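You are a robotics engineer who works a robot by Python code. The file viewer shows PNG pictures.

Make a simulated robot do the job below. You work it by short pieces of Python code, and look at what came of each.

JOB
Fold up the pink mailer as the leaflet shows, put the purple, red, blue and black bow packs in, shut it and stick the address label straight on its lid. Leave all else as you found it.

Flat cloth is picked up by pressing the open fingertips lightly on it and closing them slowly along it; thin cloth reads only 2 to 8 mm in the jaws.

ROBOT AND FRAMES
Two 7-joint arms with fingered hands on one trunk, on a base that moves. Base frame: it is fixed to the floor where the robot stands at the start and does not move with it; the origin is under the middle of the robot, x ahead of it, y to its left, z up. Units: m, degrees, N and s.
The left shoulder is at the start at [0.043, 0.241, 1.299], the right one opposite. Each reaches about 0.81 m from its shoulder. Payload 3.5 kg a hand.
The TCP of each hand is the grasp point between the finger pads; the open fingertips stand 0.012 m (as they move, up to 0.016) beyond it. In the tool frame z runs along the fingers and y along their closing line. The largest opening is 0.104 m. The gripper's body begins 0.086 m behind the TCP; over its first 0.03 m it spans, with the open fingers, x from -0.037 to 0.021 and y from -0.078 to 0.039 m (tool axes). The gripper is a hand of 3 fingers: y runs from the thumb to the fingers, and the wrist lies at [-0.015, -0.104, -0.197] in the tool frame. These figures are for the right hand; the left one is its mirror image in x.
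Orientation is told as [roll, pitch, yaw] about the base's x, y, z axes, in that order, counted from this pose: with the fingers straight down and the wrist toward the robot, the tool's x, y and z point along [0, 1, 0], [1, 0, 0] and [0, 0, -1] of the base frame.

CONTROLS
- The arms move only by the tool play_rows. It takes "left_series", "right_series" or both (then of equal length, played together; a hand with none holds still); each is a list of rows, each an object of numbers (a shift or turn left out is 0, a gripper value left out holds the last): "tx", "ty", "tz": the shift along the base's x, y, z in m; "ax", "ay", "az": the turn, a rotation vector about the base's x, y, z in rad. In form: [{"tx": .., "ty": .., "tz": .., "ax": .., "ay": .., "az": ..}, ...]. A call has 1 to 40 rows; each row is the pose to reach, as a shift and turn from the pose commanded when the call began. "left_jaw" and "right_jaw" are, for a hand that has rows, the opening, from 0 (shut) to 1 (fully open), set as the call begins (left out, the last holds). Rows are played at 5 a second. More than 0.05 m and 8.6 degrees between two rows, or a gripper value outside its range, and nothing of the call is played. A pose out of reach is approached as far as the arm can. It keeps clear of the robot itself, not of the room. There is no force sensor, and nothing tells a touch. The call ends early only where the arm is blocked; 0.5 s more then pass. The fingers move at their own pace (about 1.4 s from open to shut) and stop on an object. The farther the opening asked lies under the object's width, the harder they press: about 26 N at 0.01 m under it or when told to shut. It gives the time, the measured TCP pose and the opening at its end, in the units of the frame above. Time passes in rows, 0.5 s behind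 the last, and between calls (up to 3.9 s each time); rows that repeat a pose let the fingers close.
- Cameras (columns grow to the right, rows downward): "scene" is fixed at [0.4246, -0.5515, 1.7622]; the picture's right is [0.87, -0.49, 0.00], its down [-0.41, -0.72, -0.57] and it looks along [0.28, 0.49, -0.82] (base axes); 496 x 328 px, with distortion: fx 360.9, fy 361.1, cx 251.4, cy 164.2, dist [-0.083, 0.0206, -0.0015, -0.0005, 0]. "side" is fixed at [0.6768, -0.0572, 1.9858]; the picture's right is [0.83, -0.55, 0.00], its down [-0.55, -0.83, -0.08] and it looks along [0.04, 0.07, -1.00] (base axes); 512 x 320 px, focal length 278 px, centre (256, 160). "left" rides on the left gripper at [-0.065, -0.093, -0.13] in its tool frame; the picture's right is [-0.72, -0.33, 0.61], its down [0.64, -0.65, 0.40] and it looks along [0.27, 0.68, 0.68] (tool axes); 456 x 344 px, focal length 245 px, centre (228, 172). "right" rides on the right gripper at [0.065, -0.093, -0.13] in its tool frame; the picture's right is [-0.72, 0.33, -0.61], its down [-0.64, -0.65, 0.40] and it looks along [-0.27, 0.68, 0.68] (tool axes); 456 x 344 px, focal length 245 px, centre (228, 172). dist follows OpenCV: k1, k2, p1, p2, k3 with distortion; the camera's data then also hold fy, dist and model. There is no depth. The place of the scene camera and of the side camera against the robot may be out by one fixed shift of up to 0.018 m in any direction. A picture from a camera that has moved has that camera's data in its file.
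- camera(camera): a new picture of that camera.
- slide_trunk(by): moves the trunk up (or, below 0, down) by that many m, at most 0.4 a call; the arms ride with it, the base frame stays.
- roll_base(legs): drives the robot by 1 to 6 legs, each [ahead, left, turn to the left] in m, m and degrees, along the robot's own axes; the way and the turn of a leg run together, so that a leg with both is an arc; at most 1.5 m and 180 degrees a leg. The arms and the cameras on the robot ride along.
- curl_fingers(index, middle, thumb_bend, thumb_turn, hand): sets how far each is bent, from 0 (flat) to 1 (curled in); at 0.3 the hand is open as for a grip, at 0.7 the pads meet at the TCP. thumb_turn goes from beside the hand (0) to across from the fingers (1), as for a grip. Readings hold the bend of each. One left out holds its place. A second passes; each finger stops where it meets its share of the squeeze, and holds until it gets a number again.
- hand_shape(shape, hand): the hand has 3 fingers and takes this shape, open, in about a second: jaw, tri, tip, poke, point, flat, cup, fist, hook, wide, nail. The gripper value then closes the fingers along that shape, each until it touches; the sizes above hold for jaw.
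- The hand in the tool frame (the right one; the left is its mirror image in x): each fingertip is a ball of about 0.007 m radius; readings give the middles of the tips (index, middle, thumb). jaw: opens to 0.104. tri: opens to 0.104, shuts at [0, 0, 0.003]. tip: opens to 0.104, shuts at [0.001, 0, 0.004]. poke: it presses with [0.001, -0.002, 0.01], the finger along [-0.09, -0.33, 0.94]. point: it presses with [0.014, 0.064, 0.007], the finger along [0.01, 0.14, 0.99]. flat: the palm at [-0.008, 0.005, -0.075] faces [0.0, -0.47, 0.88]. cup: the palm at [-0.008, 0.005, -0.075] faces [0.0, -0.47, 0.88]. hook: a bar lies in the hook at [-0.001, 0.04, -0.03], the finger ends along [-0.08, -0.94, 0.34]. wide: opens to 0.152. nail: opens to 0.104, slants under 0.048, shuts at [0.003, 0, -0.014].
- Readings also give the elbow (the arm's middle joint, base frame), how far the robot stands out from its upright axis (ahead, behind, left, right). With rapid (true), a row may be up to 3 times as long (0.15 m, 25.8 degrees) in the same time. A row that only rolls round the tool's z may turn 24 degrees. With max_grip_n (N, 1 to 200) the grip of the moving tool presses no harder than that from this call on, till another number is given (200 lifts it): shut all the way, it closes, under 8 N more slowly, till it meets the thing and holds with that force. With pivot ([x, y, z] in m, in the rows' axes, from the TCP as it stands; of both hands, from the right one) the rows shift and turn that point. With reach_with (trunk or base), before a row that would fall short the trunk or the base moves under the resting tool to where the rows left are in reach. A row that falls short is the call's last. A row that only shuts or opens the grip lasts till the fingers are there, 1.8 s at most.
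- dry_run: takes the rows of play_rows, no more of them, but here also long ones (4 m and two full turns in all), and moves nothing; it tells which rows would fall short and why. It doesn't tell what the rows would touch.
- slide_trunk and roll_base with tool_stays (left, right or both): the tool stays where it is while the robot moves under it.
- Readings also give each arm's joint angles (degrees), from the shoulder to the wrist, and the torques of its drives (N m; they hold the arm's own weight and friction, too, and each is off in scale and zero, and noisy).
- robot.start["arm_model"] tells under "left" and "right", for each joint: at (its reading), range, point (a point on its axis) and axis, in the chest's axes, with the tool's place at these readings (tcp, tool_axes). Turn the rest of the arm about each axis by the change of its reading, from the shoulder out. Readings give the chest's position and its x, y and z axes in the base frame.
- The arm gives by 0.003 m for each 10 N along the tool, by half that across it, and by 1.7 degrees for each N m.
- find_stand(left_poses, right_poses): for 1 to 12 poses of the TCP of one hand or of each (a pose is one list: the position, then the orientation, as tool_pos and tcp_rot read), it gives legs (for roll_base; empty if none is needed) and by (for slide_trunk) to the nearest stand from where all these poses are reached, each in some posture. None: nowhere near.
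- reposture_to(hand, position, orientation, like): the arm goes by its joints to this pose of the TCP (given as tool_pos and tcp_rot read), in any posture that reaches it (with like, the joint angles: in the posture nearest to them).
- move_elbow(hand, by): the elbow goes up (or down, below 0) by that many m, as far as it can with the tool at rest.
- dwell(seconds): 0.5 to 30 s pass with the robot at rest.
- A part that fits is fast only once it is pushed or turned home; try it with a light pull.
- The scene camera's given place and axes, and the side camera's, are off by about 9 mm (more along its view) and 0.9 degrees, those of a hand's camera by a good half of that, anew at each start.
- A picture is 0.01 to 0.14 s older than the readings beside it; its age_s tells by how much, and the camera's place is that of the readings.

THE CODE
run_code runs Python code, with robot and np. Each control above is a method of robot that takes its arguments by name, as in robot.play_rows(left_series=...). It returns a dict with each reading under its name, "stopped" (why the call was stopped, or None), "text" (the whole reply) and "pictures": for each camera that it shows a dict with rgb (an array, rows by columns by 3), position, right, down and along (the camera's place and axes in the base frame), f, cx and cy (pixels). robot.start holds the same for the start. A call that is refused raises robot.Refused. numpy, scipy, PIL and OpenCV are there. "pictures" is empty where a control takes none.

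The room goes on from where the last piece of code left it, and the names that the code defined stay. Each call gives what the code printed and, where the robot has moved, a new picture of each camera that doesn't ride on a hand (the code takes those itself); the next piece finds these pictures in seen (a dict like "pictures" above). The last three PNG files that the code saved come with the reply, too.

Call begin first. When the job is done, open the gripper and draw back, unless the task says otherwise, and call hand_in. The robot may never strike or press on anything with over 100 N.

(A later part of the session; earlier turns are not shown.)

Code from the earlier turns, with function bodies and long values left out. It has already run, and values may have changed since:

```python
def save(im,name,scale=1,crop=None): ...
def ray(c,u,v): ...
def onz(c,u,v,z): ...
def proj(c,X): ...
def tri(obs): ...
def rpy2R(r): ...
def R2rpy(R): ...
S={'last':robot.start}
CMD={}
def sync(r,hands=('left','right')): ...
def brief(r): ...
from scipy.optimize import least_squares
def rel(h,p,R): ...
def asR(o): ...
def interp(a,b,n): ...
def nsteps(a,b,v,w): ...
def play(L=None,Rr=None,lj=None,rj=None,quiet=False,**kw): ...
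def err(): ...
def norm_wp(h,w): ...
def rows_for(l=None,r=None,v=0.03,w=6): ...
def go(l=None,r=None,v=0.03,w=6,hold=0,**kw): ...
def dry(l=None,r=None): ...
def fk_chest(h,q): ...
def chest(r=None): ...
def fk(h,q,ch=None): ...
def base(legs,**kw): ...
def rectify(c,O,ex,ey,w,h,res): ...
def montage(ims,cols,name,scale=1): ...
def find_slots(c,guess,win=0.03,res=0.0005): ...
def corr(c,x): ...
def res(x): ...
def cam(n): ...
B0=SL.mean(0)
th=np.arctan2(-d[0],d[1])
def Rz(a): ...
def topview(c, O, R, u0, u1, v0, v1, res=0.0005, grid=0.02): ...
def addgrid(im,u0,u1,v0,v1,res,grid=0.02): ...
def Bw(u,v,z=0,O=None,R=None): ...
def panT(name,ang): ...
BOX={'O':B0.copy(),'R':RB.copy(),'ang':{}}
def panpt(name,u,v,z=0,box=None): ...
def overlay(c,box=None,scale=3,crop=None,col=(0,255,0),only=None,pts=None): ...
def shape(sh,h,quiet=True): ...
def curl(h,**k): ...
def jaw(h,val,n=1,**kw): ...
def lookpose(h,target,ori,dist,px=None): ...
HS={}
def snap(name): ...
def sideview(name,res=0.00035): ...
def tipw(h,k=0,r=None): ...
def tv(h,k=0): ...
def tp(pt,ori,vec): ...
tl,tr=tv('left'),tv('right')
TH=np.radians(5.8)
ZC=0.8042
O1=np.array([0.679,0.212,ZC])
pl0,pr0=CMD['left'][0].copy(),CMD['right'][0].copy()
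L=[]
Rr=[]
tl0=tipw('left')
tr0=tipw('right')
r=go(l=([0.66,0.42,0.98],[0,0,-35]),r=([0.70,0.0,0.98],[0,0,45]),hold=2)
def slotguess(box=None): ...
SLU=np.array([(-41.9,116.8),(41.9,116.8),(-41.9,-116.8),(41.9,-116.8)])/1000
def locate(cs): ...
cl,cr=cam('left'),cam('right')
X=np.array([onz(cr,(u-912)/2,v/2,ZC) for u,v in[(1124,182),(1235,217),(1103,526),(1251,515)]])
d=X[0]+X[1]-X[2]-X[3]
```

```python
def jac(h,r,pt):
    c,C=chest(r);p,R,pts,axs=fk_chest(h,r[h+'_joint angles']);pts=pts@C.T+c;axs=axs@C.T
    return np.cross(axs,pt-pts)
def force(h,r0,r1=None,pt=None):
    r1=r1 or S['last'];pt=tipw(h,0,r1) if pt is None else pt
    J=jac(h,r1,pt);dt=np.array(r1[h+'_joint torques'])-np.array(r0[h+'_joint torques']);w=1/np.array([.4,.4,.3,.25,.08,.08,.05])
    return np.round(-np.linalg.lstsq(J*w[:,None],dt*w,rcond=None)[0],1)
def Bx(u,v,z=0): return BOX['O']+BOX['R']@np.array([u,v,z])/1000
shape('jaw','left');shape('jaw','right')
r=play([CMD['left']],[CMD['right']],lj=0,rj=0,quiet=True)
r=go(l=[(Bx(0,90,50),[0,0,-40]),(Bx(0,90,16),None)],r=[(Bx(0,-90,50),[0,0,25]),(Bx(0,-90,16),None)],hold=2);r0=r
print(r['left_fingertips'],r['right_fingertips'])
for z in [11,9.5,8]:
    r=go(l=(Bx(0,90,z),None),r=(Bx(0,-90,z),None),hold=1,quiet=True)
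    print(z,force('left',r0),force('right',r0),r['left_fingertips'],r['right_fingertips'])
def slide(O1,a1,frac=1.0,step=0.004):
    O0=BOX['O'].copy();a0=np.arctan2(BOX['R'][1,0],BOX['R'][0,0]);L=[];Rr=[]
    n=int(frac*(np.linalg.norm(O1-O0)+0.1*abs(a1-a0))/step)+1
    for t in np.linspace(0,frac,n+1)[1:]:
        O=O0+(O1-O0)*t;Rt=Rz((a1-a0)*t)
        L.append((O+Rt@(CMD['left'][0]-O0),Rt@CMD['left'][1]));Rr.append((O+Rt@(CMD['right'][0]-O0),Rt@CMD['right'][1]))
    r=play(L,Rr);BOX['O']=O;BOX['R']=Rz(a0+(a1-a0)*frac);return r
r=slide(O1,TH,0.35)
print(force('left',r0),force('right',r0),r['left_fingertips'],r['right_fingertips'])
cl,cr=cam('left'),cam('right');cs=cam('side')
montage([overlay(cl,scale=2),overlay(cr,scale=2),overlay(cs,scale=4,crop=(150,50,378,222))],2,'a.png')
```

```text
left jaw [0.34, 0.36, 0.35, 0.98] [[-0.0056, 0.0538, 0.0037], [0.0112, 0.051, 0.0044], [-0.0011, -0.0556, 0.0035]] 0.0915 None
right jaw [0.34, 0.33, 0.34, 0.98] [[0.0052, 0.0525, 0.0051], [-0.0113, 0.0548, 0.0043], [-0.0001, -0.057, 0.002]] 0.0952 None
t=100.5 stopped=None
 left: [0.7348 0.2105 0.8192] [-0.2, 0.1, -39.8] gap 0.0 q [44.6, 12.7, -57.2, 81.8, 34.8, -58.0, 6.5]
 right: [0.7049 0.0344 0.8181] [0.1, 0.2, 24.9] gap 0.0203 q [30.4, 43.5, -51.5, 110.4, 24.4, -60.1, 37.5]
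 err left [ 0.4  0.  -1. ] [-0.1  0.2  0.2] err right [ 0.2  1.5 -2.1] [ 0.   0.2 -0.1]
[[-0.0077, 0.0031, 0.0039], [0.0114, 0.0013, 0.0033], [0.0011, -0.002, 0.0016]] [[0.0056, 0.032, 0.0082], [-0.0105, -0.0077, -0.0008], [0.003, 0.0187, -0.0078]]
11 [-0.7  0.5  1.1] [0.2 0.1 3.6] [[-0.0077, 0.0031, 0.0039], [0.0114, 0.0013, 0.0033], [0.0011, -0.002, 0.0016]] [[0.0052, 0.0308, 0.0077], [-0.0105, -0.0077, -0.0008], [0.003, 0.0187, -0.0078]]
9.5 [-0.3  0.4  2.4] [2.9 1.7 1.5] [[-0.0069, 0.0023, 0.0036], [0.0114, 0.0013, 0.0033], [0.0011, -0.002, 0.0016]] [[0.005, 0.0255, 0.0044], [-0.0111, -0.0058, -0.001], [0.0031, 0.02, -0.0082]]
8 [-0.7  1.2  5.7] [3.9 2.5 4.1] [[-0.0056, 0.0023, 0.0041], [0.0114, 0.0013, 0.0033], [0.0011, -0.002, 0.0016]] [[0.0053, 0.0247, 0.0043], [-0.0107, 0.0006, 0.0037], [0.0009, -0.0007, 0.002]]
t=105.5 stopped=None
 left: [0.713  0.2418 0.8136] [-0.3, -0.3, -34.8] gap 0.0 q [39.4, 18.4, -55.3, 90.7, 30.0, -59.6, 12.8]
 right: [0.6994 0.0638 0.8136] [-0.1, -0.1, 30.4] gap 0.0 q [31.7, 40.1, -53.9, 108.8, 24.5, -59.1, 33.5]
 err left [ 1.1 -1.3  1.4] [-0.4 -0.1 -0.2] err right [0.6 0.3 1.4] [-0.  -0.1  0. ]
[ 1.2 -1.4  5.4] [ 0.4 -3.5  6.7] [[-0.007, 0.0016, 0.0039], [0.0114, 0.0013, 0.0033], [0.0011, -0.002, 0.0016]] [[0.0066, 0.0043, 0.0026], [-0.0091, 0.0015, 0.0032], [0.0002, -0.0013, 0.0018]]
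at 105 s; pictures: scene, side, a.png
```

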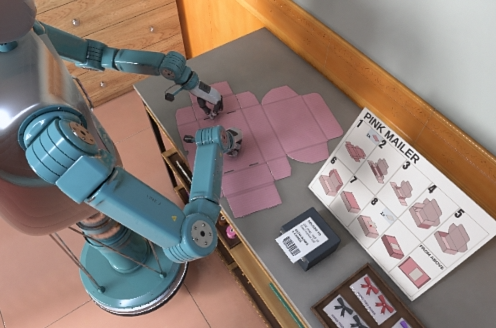

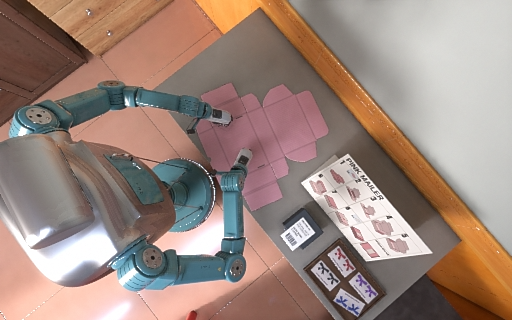

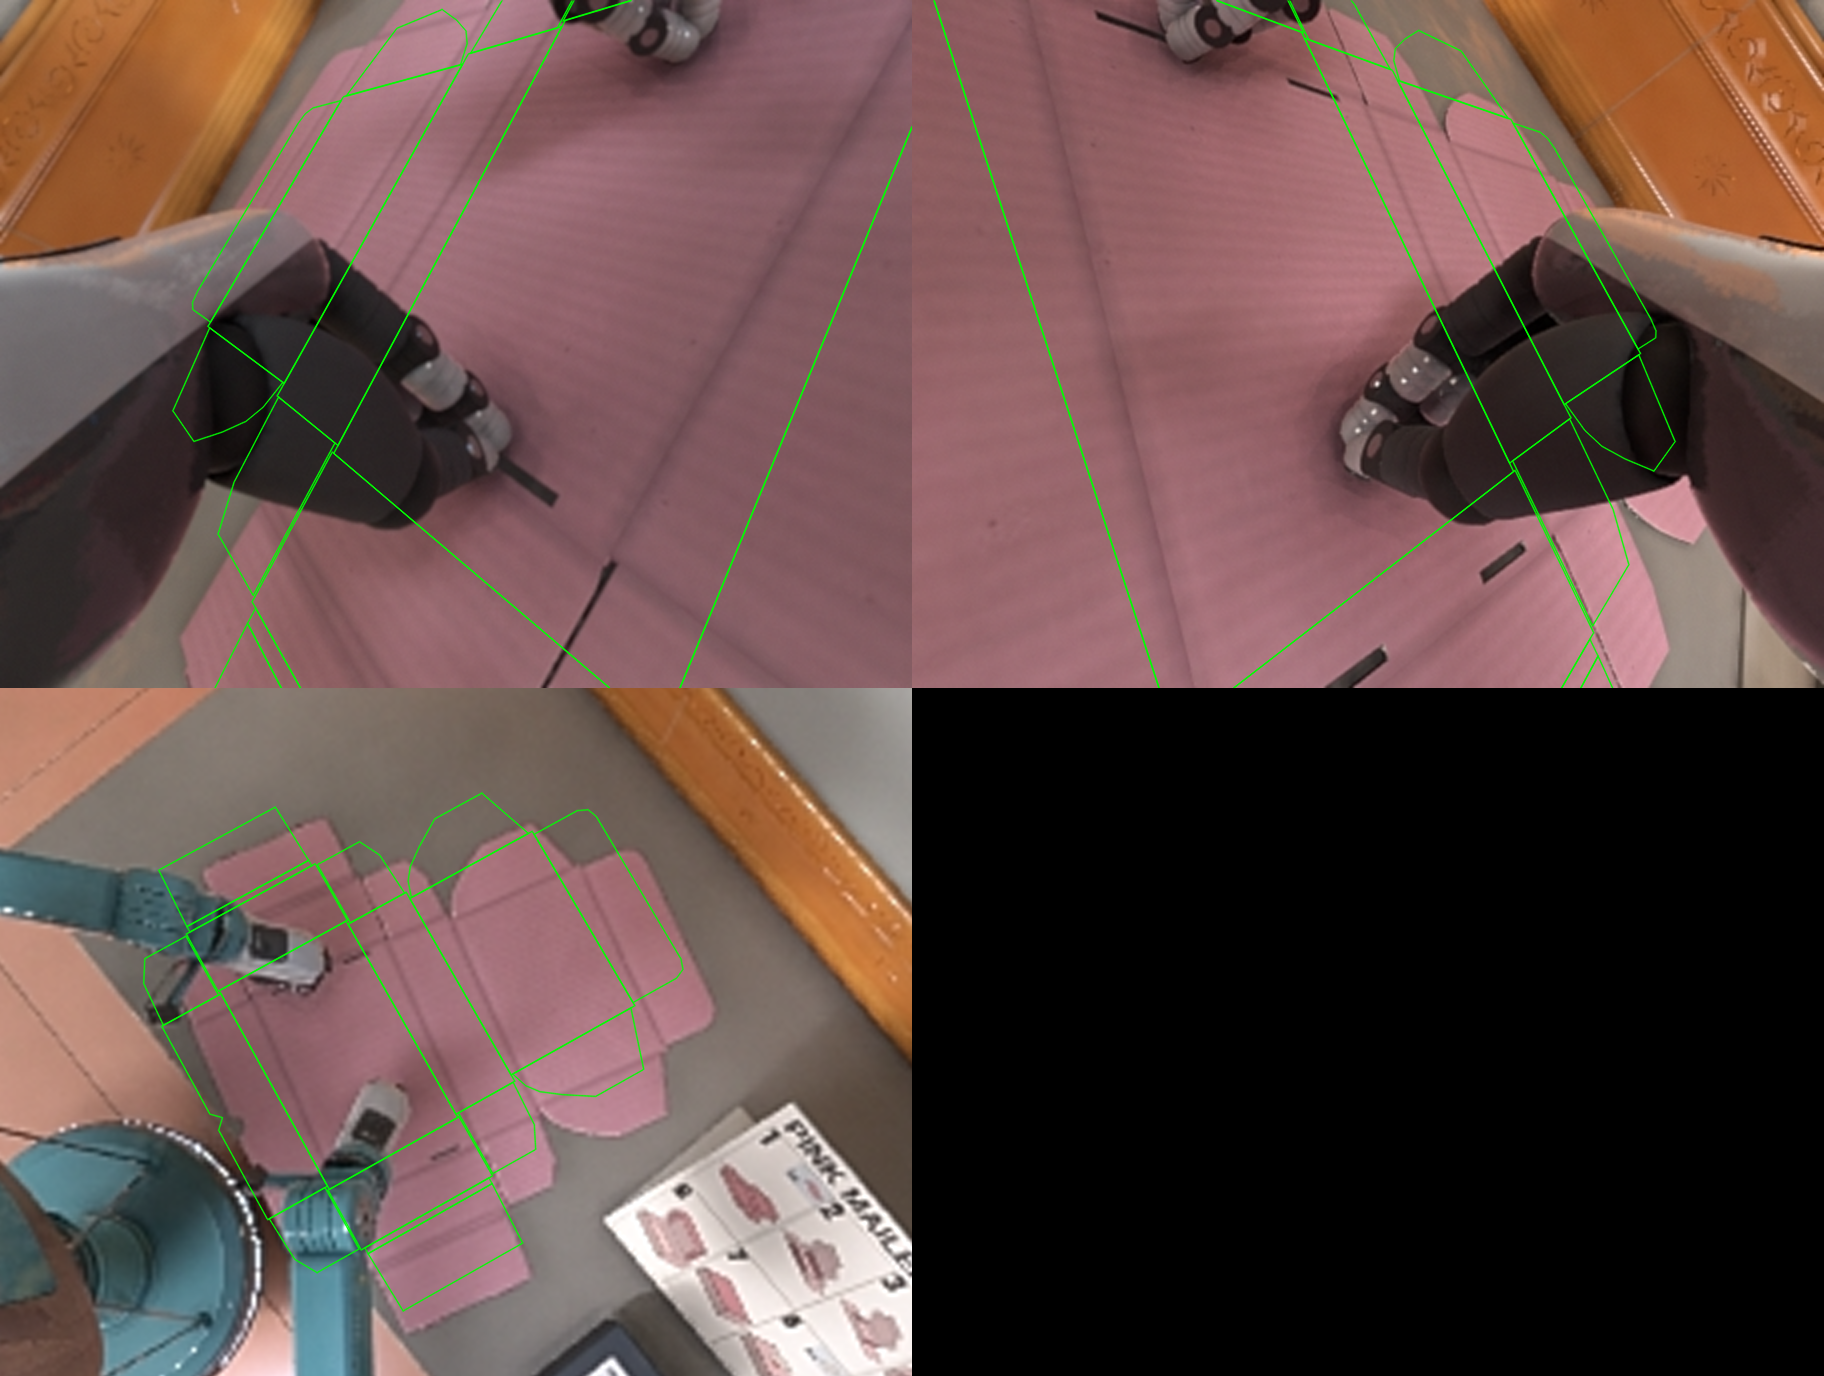

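```python
r=go(l=(CMD['left'][0]+[0,0.0,0.04],None),r=(CMD['right'][0]+[0,0,0.04],None),v=0.015,quiet=True)
BOX['O']=np.array([0.7195,0.1217,ZC]);BOX['R']=Rz(np.radians(-9.52))
r=go(l=(Bx(20,110,50),[0,-10,-30]),r=(Bx(20,-90,50),[0,-10,10]),lj=0.8,rj=0.8,hold=5)
locate([cam('left'),cam('right')])
r=go(l=(Bx(20,110,18),[0,0,-30]),r=(Bx(20,-90,18),[0,0,10]),hold=2);r0=r
print(r['left_fingertips'],r['right_fingertips'])
for z in [12,10,8]:
    r=go(l=(Bx(20,110,z),None),r=(Bx(20,-90,z),None),hold=1,quiet=True)
    print(z,force('left',r0,pt=CMD['left'][0]),force('right',r0,pt=CMD['right'][0]),r['left_fingertips'],r['right_fingertips'])
r=slide(O1,TH,0.35)
print(force('left',r0,pt=CMD['left'][0]),force('right',r0,pt=CMD['right'][0]),r['left_fingertips'],r['right_fingertips'])
cl,cr=cam('left'),cam('right');cs=cam('side')
montage([overlay(cl,scale=2),overlay(cr,scale=2),overlay(cs,scale=4,crop=(150,50,378,222))],2,'a.png')
```

```text
t=108.3 stopped=None
 left: [0.7572 0.2272 0.8552] [0.1, -9.6, -29.9] gap 0.0862 q [40.1, 15.6, -51.9, 90.4, 23.2, -55.2, 17.5]
 right: [0.7249 0.032  0.8538] [0.0, -9.8, 10.1] gap 0.0831 q [24.4, 40.2, -45.9, 116.8, 5.3, -66.8, 53.2]
 err left [-0.2  0.3  1. ] [0.3 0.3 0.1] err right [ 0.6  2.4 -0.4] [-0.   0.2  0.1]
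box [0.7194 0.1235 0.8042] -9.633840193347854 4 [ 0.4  0.1  1.3 -0.3 -0.4 -0.1 -1.3  0.3]
t=109.5 stopped=None
 left: [0.7587 0.2284 0.8215] [-0.1, 0.0, -29.9] gap 0.0862 q [44.3, 11.2, -53.9, 79.6, 28.0, -59.9, 14.3]
 right: [0.7242 0.0346 0.8214] [-0.1, 0.2, 10.1] gap 0.0831 q [29.6, 37.4, -48.3, 108.3, 15.3, -69.7, 49.0]
 err left [ 1.2 -0.2 -0.7] [-0.1  0.   0.1] err right [ 0.2  3.2 -0.8] [-0.1  0.2  0.1]
[[-0.0064, 0.0497, 0.0034], [0.0105, 0.0493, 0.0041], [0.0004, -0.0508, 0.0032]] [[0.0067, 0.0495, 0.0041], [-0.011, 0.0479, 0.0036], [-0.0004, -0.0499, 0.0025]]
12 [-0.2  0.4  0.5] [-0.6 -0.7  1.2] [[-0.0064, 0.0497, 0.0034], [0.0105, 0.0493, 0.0041], [0.0004, -0.0508, 0.0032]] [[0.0067, 0.0495, 0.0041], [-0.011, 0.0479, 0.0036], [-0.0004, -0.0499, 0.0025]]
10 [0.4 0.5 2.3] [ 0.1 -1.   3.9] [[-0.0064, 0.0497, 0.0034], [0.0105, 0.0493, 0.0041], [0.0004, -0.0508, 0.0032]] [[0.0067, 0.0495, 0.0041], [-0.011, 0.0479, 0.0036], [-0.0004, -0.0499, 0.0025]]
8 [0.5 0.5 5.9] [-0.   0.1  6.9] [[-0.0058, 0.0469, 0.0044], [0.0107, 0.0484, 0.0039], [-0.0003, -0.048, 0.0035]] [[0.0067, 0.0495, 0.0041], [-0.011, 0.0479, 0.0036], [-0.0004, -0.0499, 0.0025]]
t=114.2 stopped=None
 left: [0.7351 0.2606 0.8142] [-0.3, -0.6, -24.7] gap 0.0844 q [39.2, 17.5, -53.1, 88.7, 23.9, -60.8, 21.2]
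 right: [0.7197 0.0637 0.814 ] [-0.2, -0.5, 15.1] gap 0.0825 q [30.4, 33.9, -50.7, 106.3, 14.1, -67.8, 46.0]
 err left [ 1.8 -2.1  2. ] [-0.5 -0.4 -0.1] err right [1.2 0.5 1.8] [-0.1 -0.5 -0.3]
[ 0.4 -1.9  6.3] [ 1.6 -3.4  8.5] [[-0.0061, 0.0479, 0.0042], [0.0102, 0.0511, 0.0046], [-0.0002, -0.0487, 0.0034]] [[0.0067, 0.0495, 0.0041], [-0.011, 0.0479, 0.0036], [-0.0004, -0.0499, 0.0025]]
at 114 s; pictures: scene, side, a.png
```

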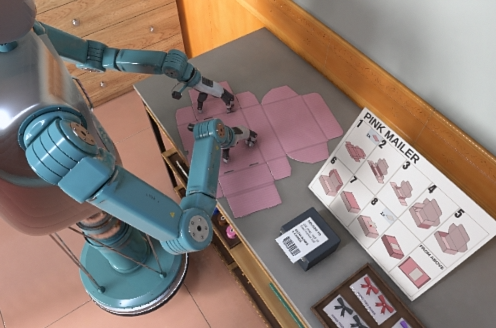

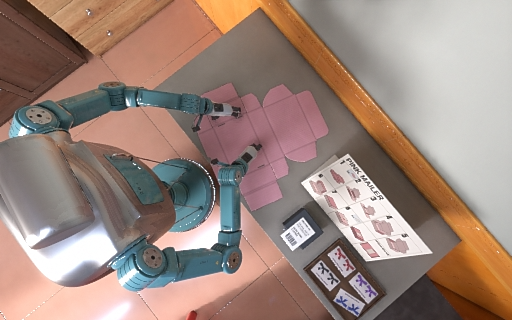

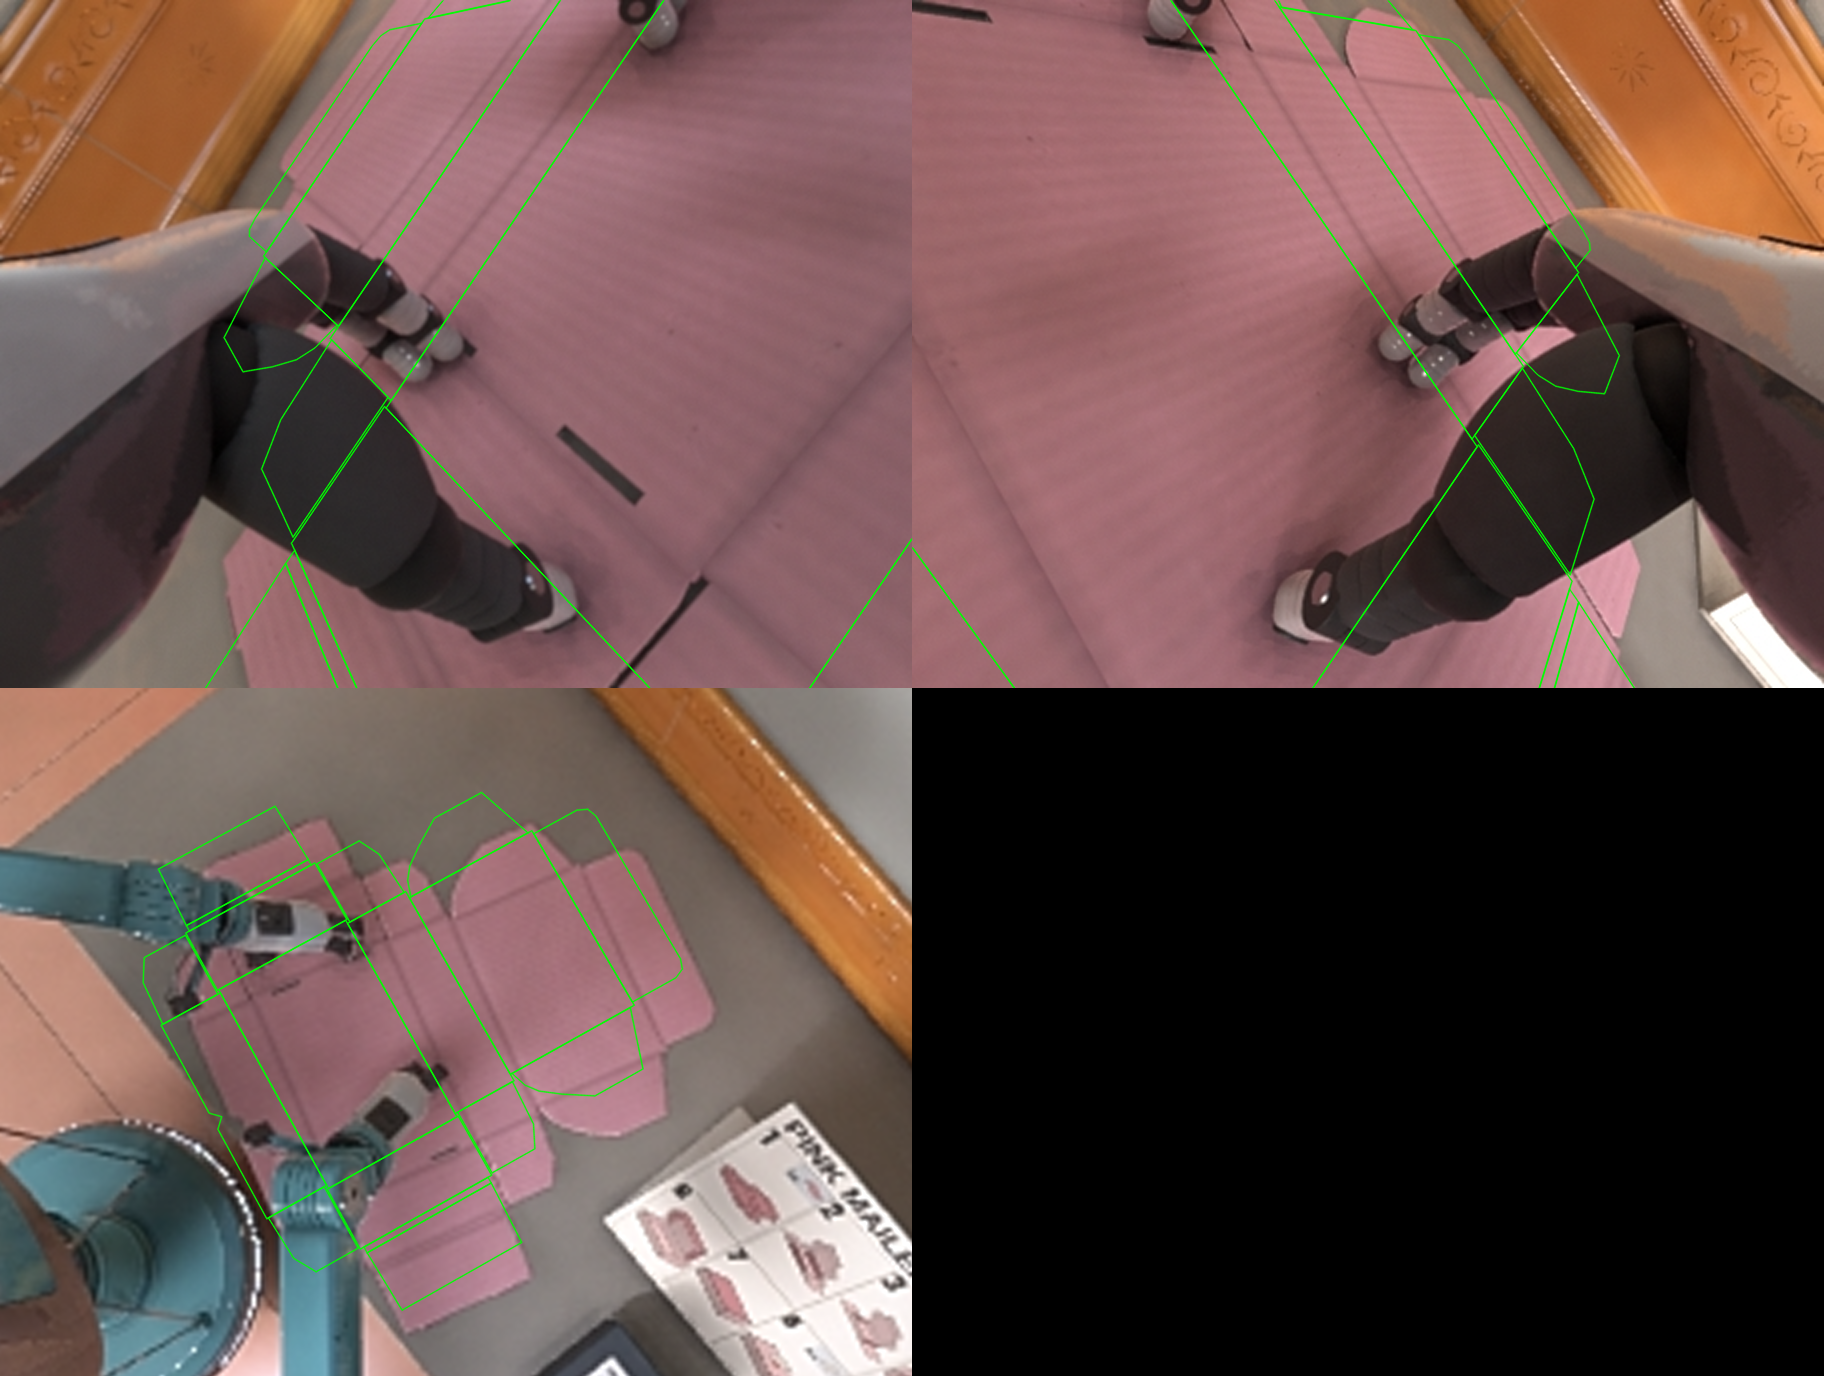

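```python
r=go(l=(CMD['left'][0]+[0,0.0,0.05],None),r=(CMD['right'][0]+[0,0,0.06],None),v=0.02,quiet=True)
BOX['O']=np.array([0.7194,0.1235,ZC]);BOX['R']=Rz(np.radians(-9.6))
def Ob(roll,pitch,yaw): return BOX['R']@rpy2R([roll,pitch,yaw])
def toB(p): return BOX['R'].T@(np.array(p)-BOX['O'])*1000
shape('point','right')
PT={'right':np.array([0.014,0.069,0.002]),'left':np.array([-0.014,0.069,0.002])}
E0=np.array([0.5257,0.5437]);Ed=np.array([0.6503-0.5257,-0.6919-0.5437]);Ed/=np.linalg.norm(Ed);En=np.array([-Ed[1],Ed[0]])
def intable(p): return (np.array(p)[:2]-E0)@En*1000
print([intable(Bx(-152,v)) for v in(-120,-100,0,100)])
oR=Ob(0,-30,25)
dry(l=[(Bx(20,50,50),Ob(0,0,-65)),(Bx(20,50,9),None)],r=[tp(Bx(-175,-105,60),oR,PT['right']),tp(Bx(-175,-105,-12),oR,PT['right']),tp(Bx(-70,-105,60),oR,PT['right'])])
```

```text
right point [0.27, 0.96, 1.0, 0.64] [[0.0134, 0.0645, -0.0012], [-0.0106, -0.0065, -0.0521], [0.0192, 0.0331, -0.0268]] 0.0 None
[np.float64(-27.791698486954186), np.float64(-22.49459839974366), np.float64(3.990902036308533), np.float64(30.47640247236084)]
Traceback (most recent call last):
  File "code21", line 12, in <module>
    dry(l=[(Bx(20,50,50),Ob(0,0,-65)),(Bx(20,50,9),None)],r=[tp(Bx(-175,-105,60),oR,PT['right']),tp(Bx(-175,-105,-12),oR,PT['right']),tp(Bx(-70,-105,60),oR,PT['right'])])
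    ~~~^^^^^^^^^^^^^^^^^^^^^^^^^^^^^^^^^^^^^^^^^^^^^^^^^^^^^^^^^^^^^^^^^^^^^^^^^^^^^^^^^^^^^^^^^^^^^^^^^^^^^^^^^^^^^^^^^^^^^^^^^^^^^^^^^^^^^^^^^^^^^^^^^^^^^^^^^^^^^^^^^^^
  File "code4", line 65, in dry
    print(robot.dry_run(**a)['text'])
          ~~~~~~~~~~~~~^^^^^
Refused: give rows for one hand, or as many for the one as for the other
at 117 s; pictures: scene, side
```

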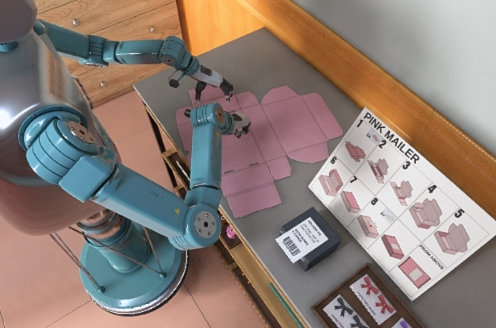

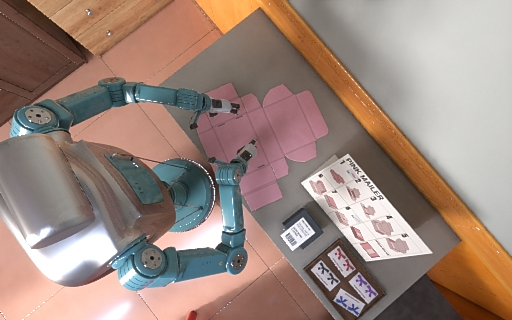

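```python
def dry(l=None,r=None):
    l=norm_wp('left',l);r=norm_wp('right',r);a={}
    n=max(len(l or []),len(r or []))
    if l: a['left_series']=[rel('left',*x) for x in (l+[l[-1]]*n)[:n]]
    if r: a['right_series']=[rel('right',*x) for x in (r+[r[-1]]*n)[:n]]
    t=robot.dry_run(**a)['text'];print('\n'.join(x for x in t.split('\n') if 'fingertips at' not in x));return t.startswith('every row')
for oR in (Ob(0,-30,25),Ob(0,-25,45),Ob(0,-15,45)):
    dry(l=[(Bx(20,50,50),Ob(0,0,-65)),(Bx(20,50,9),None)],r=[tp(Bx(-175,-105,60),oR,PT['right']),tp(Bx(-175,-105,-12),oR,PT['right']),tp(Bx(-70,-105,60),oR,PT['right'])])
```

```text
every row is in reach
every row is in reach
every row is in reach
at 117 s; pictures: scene, side
```

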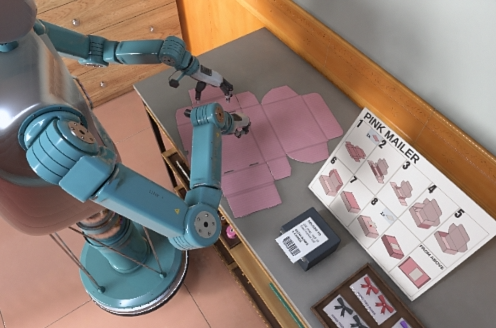

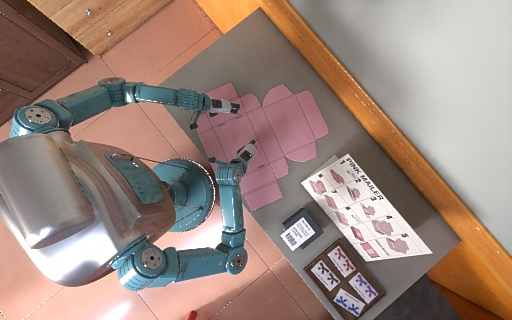

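```python
oR=Ob(0,-30,20)
r=go(l=(Bx(20,50,40),Ob(0,0,-65)),r=tp(Bx(-175,-100,70),oR,PT['right']),quiet=True)
r=go(l=(Bx(20,50,18),None),r=tp(Bx(-175,-100,-11),oR,PT['right']),v=0.02,hold=1,quiet=True);r0=r
r=go(l=(Bx(20,50,8.5),None),v=0.005);print(force('left',r0,pt=CMD['left'][0]))
def arcF(a,rad=60,off=9,v=-100):
    a=np.radians(a);return Bx(-79-rad*np.cos(a)-off*np.sin(a),v,rad*np.sin(a)-off*np.cos(a))
r0=r
r=go(r=[tp(Bx(-143,-100,-11),oR,PT['right'])]+[tp(arcF(a,62),oR,PT['right']) for a in(10,20,30,40)],v=0.008)
print(force('right',r0),r['right_fingertips'])
def views(name='a.png',cams=('left','right','side','scene'),ov=True):
    ims=[];S['c']={}
    for n in cams:
        c=cam(n);S['c'][n]=c
        only=None if ov else []
        if n in('left','right'): ims.append(overlay(c,scale=2,only=only))
        else:
            uv=proj(c,Bx(50,0,40))[0];k=4 if n=='side' else 3;w,h=456/k,344/k
            x0=min(max(uv[0]-w,0),c['rgb'].shape[1]-2*w);y0=min(max(uv[1]-h,0),c['rgb'].shape[0]-2*h)
            ims.append(overlay(c,scale=k,crop=(x0,y0,x0+2*w,y0+2*h),only=only))
    montage(ims,2,name)
BOX['ang']={'front':40};views()
```

```text
t=121.5 stopped=None
 left: [0.7488 0.1692 0.8149] [-0.2, -0.1, -74.4] gap 0.0822 q [54.9, 1.4, -57.7, 53.5, 67.1, -58.0, -47.3]
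 right: [0.4738 0.0307 0.7604] [0.1, -29.5, 10.3] gap 0.0 q [-16.0, 43.1, -66.4, 114.1, -79.4, -64.4, 105.4]
 err left [ 1.3 -0.3  2.2] [-0.1  0.2  0.2] err right [ 0.9  1.4 -0. ] [-0.   0.5 -0.1]
[0.  0.1 2.8]
t=124.4 stopped=None
 left: [0.7498 0.1671 0.8194] [0.0, -0.1, -74.0] gap 0.0831 q [55.2, 1.3, -57.8, 53.8, 66.8, -58.2, -46.4]
 right: [0.5139 0.0222 0.801 ] [0.1, -29.3, 10.2] gap 0.0962 q [-14.0, 47.8, -61.9, 124.7, -69.4, -62.9, 96.6]
 err left [ 2.3 -2.4  6.7] [-0.1 -0.   0.6] err right [-1.2 -0.  -3.4] [-0.   0.7 -0.2]
[-6.  -2.1 -2.9] [[0.0128, 0.0613, 0.0003], [-0.0098, -0.0064, -0.0576], [0.0178, 0.0307, -0.027]]
at 125 s; pictures: scene, side, a.png
```

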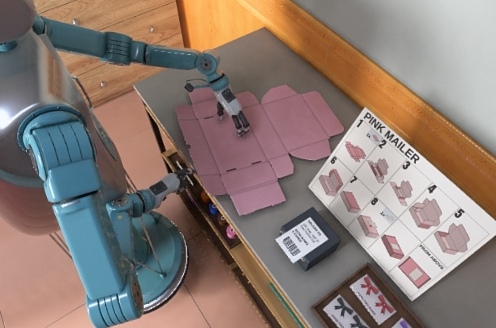

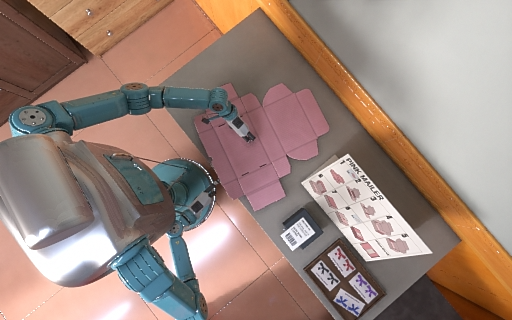

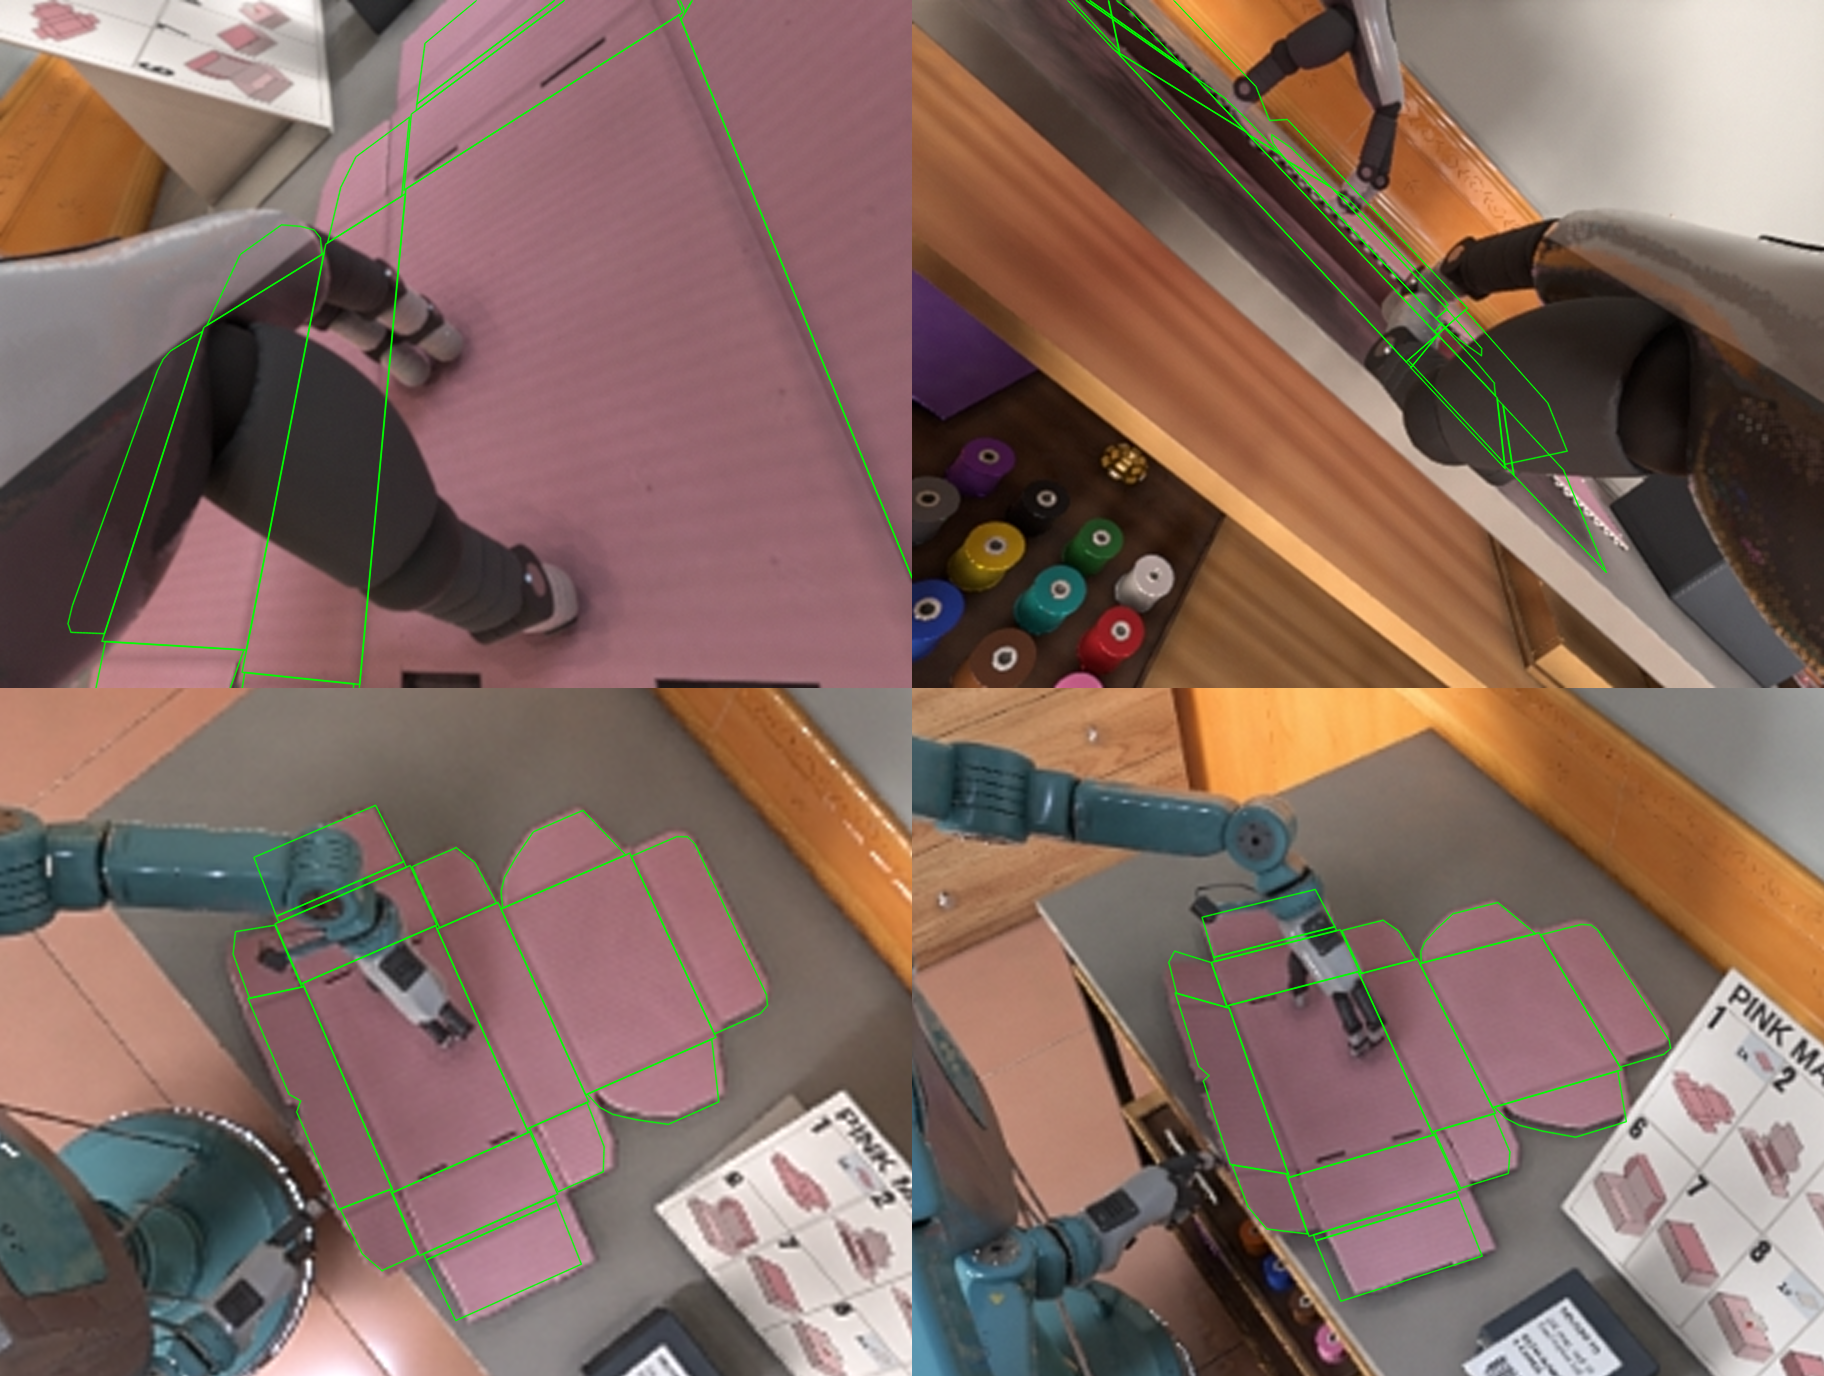

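```python
print(force('left',r0,pt=CMD['left'][0]),S['last']['left_fingertips'])
save(overlay(S['c']['right'],scale=3,only=[]),'b.png')
r=go(r=[tp(arcF(a,62),oR,PT['right']) for a in(30,20,10)]+[tp(Bx(-170,-100,-8),oR,PT['right'])],v=0.008)
r=go(r=tp(Bx(-190,-100,10),oR,PT['right']),v=0.01)
BOX['ang']={'front':10};views()
```

```text
[ 1.6 -0.6  6.6] [[-0.0061, 0.0479, 0.0042], [0.0115, 0.0502, 0.0044], [0.0004, -0.0499, 0.003]]
t=126.9 stopped=None
 left: [0.7489 0.1683 0.8156] [-0.2, -0.4, -74.4] gap 0.0816 q [54.8, 1.5, -57.7, 54.0, 67.2, -58.1, -47.1]
 right: [0.4784 0.0291 0.7625] [0.2, -29.6, 10.3] gap 0.0962 q [-16.0, 43.5, -65.8, 115.1, -78.6, -64.0, 104.5]
 err left [ 1.4 -1.2  2.9] [-0.4  0.1  0.2] err right [ 0.5  0.6 -0.9] [ 0.1  0.4 -0. ]
t=127.8 stopped=None
 left: [0.7491 0.1684 0.8153] [-0.2, -0.4, -74.4] gap 0.0814 q [54.8, 1.5, -57.7, 53.9, 67.1, -58.1, -47.1]
 right: [0.4584 0.034  0.78  ] [0.0, -29.5, 10.3] gap 0.0962 q [-19.0, 44.3, -66.7, 119.0, -80.5, -66.4, 102.4]
 err left [ 1.6 -1.1  2.6] [-0.4  0.1  0.2] err right [ 0.2  2.2 -1.4] [-0.1  0.5 -0.1]
at 128 s; pictures: scene, side, b.png, a.png
```

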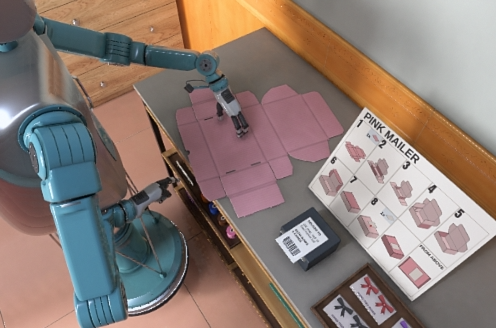

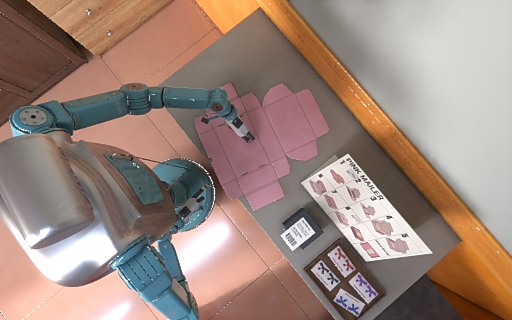

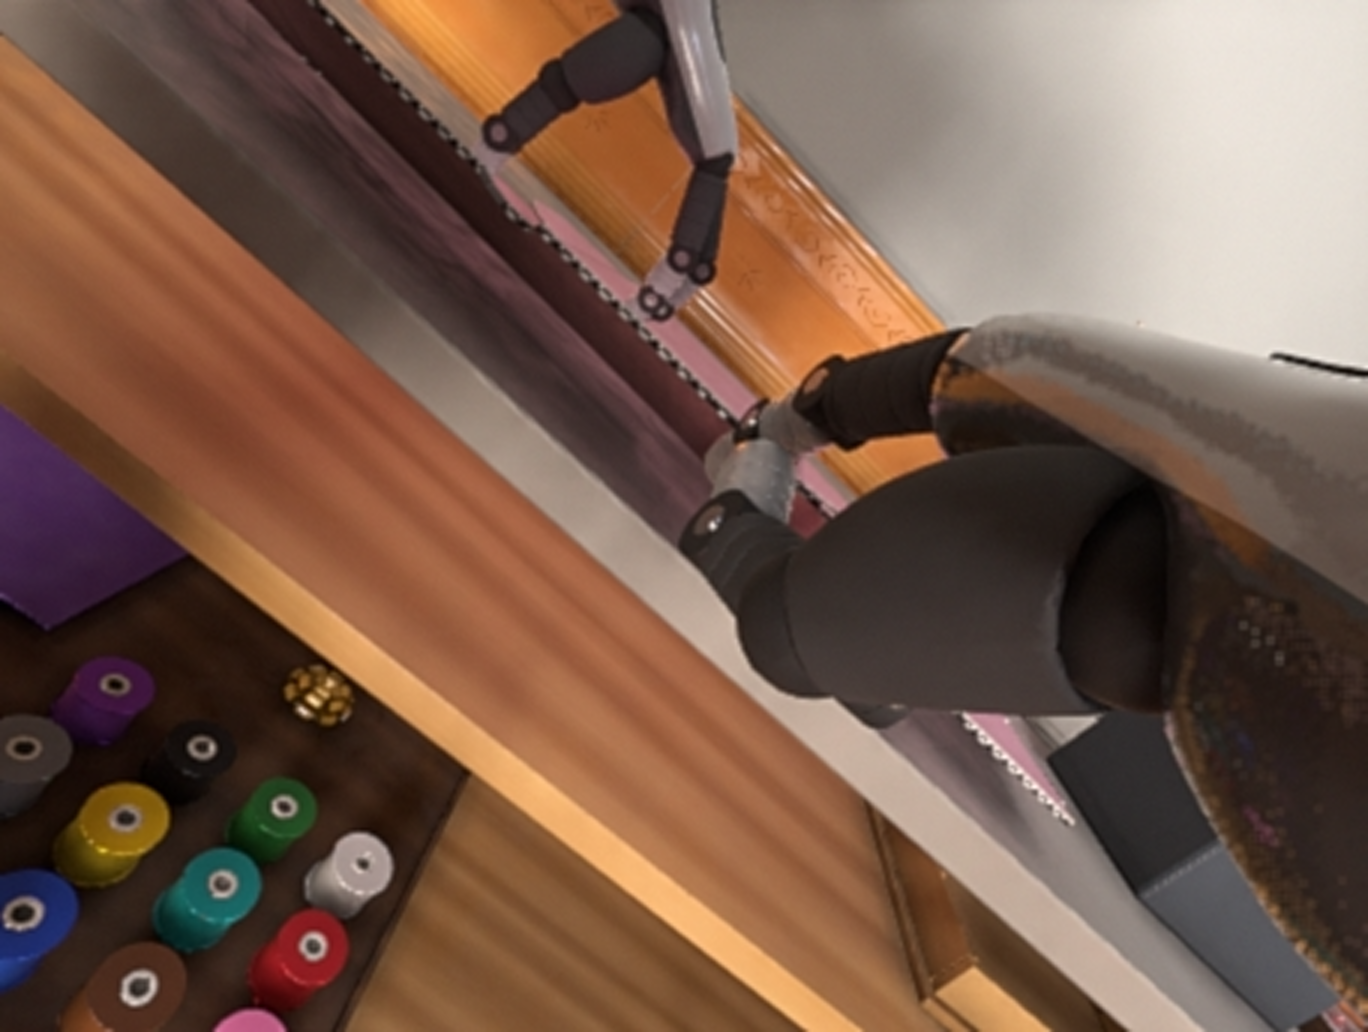

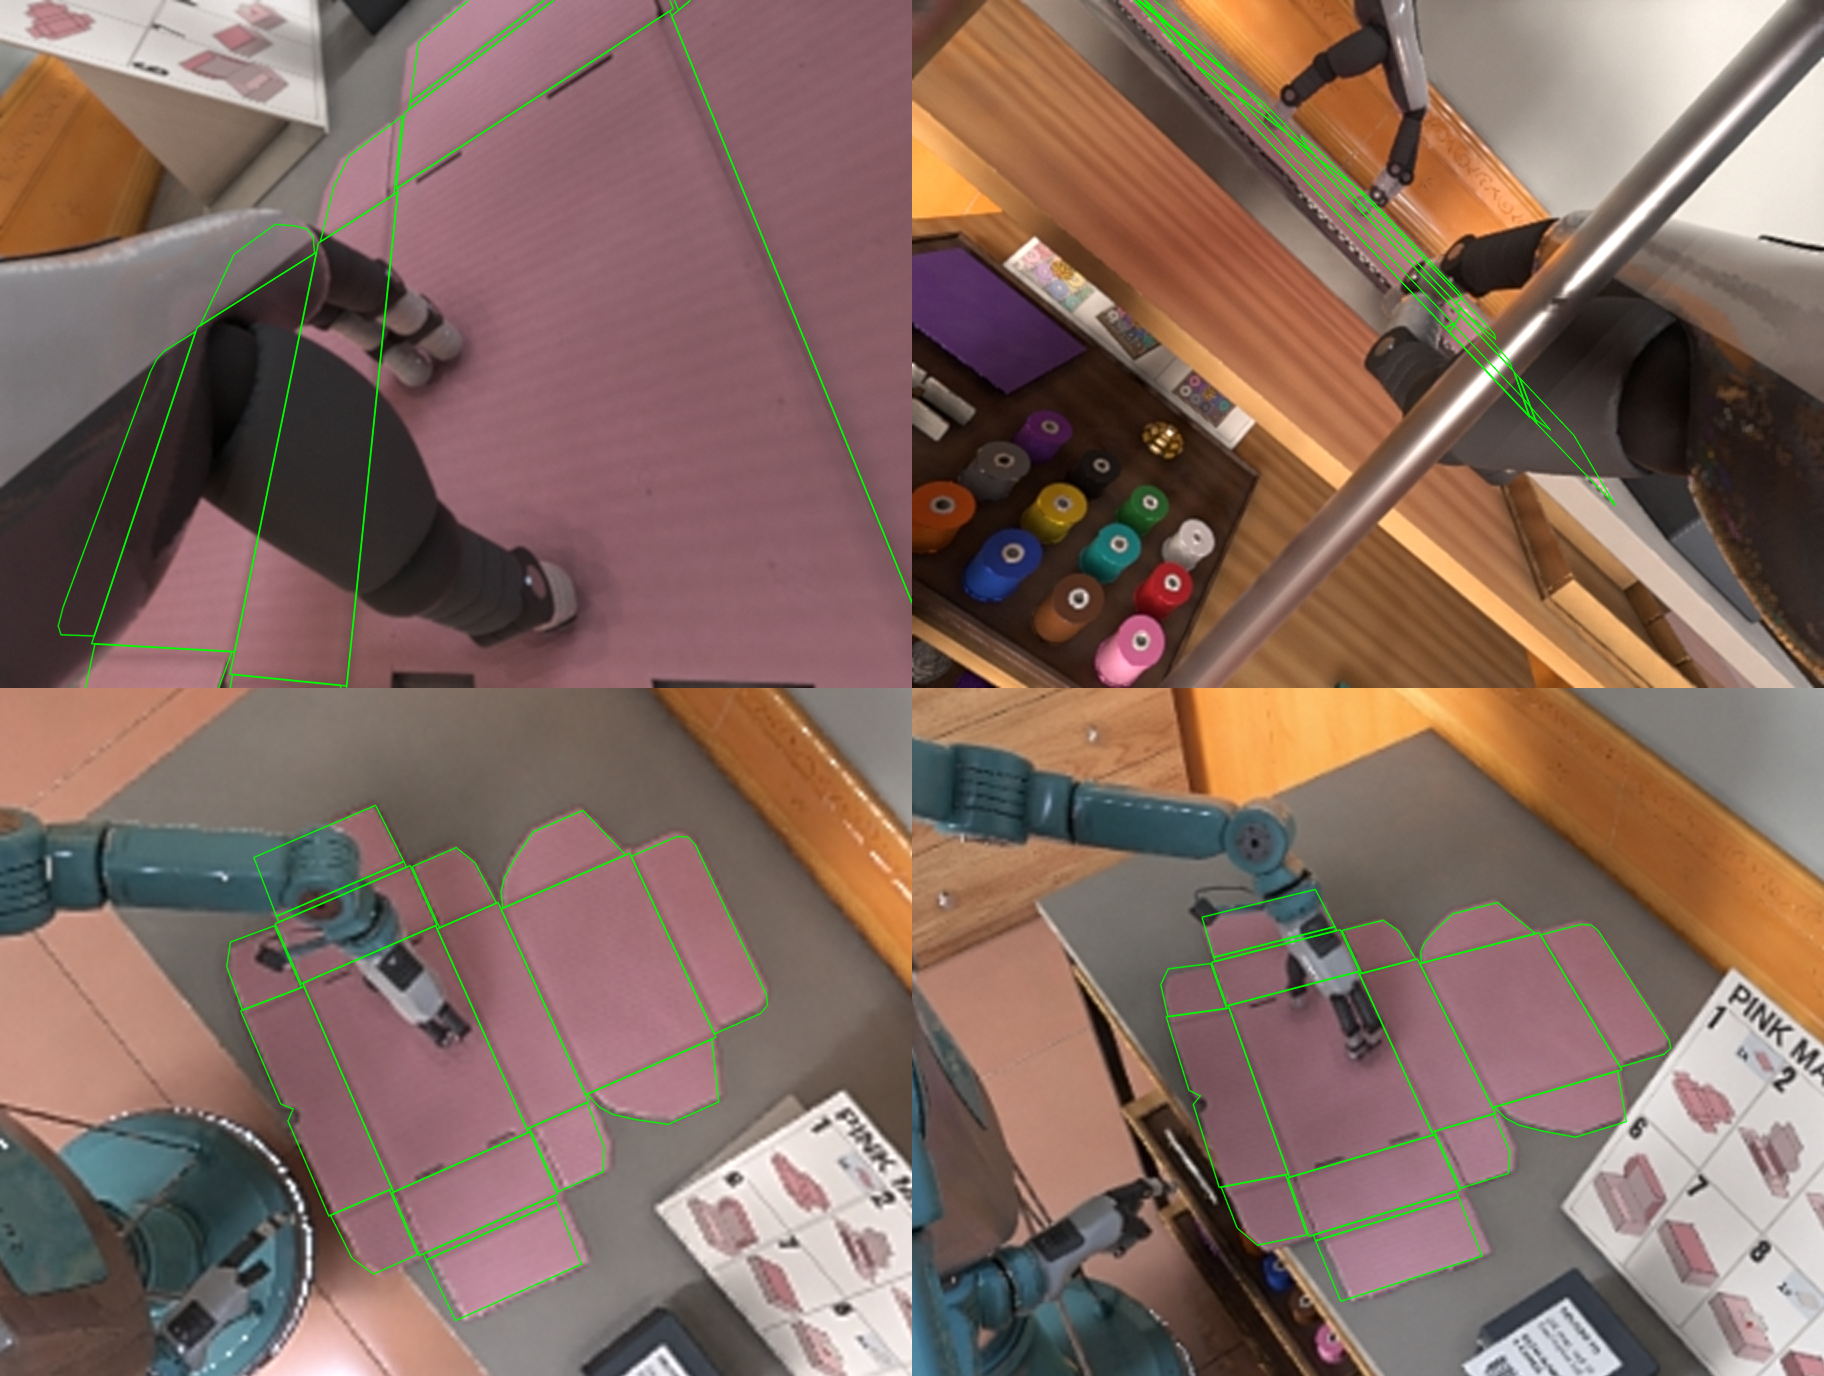

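```python
r=go(r=[tp(Bx(-185,-100,60),oR,PT['right']),(Bx(-130,-130,90),Ob(0,-10,15))],l=(Bx(20,50,50),None),quiet=True)
shape('nail','right');r=robot.dwell(seconds=0.6);jaw('right',0.42,n=3)
curl('right',index=0.1,middle=0.1)
r=robot.dwell(seconds=0.6);S['last']=r;print(r['right_fingertips'],r['right_bend'])
BOX['ang']={}
c=cam('left');locate([c,cam('right')])
r=S['last'];HS['th']=(c,np.array(r['right_tool_pos']),rpy2R(r['right_tcp_rot']),r['right_fingertips'],r['right_bend'])
views()
```

```text
right nail [0.31, 0.93, 0.32, 0.97] [[0.0002, 0.059, 0.002], [-0.009, -0.0046, -0.0475], [0.0013, -0.0536, 0.003]] 0.0939 None
right jaw 0.42 [0.62, 0.93, 0.4, 1.0] [[0.0005, 0.0288, -0.0138], [-0.0087, -0.0038, -0.0471], [0.0009, -0.0299, -0.0152]] 0.0436 None
right {'index': 0.1, 'middle': 0.1} [0.37, 0.74, 0.4, 1.0] [[0.0081, 0.0538, -0.0055], [-0.0107, 0.014, -0.018], [0.0009, -0.0299, -0.0152]] 0.0698 None
[[0.0082, 0.0648, -0.0048], [-0.0102, 0.0374, -0.0072], [0.0009, -0.0299, -0.0152]] [0.29, 0.51, 0.4, 1.0]
box [0.7204 0.1224 0.8042] -7.677007355636779 6 [-1.5 -1.7 -1.7  0.4  0.4  0.8  0.4  0.9  1.4 -0.9  0.9  0.5]
at 135 s; pictures: scene, side, a.png
```

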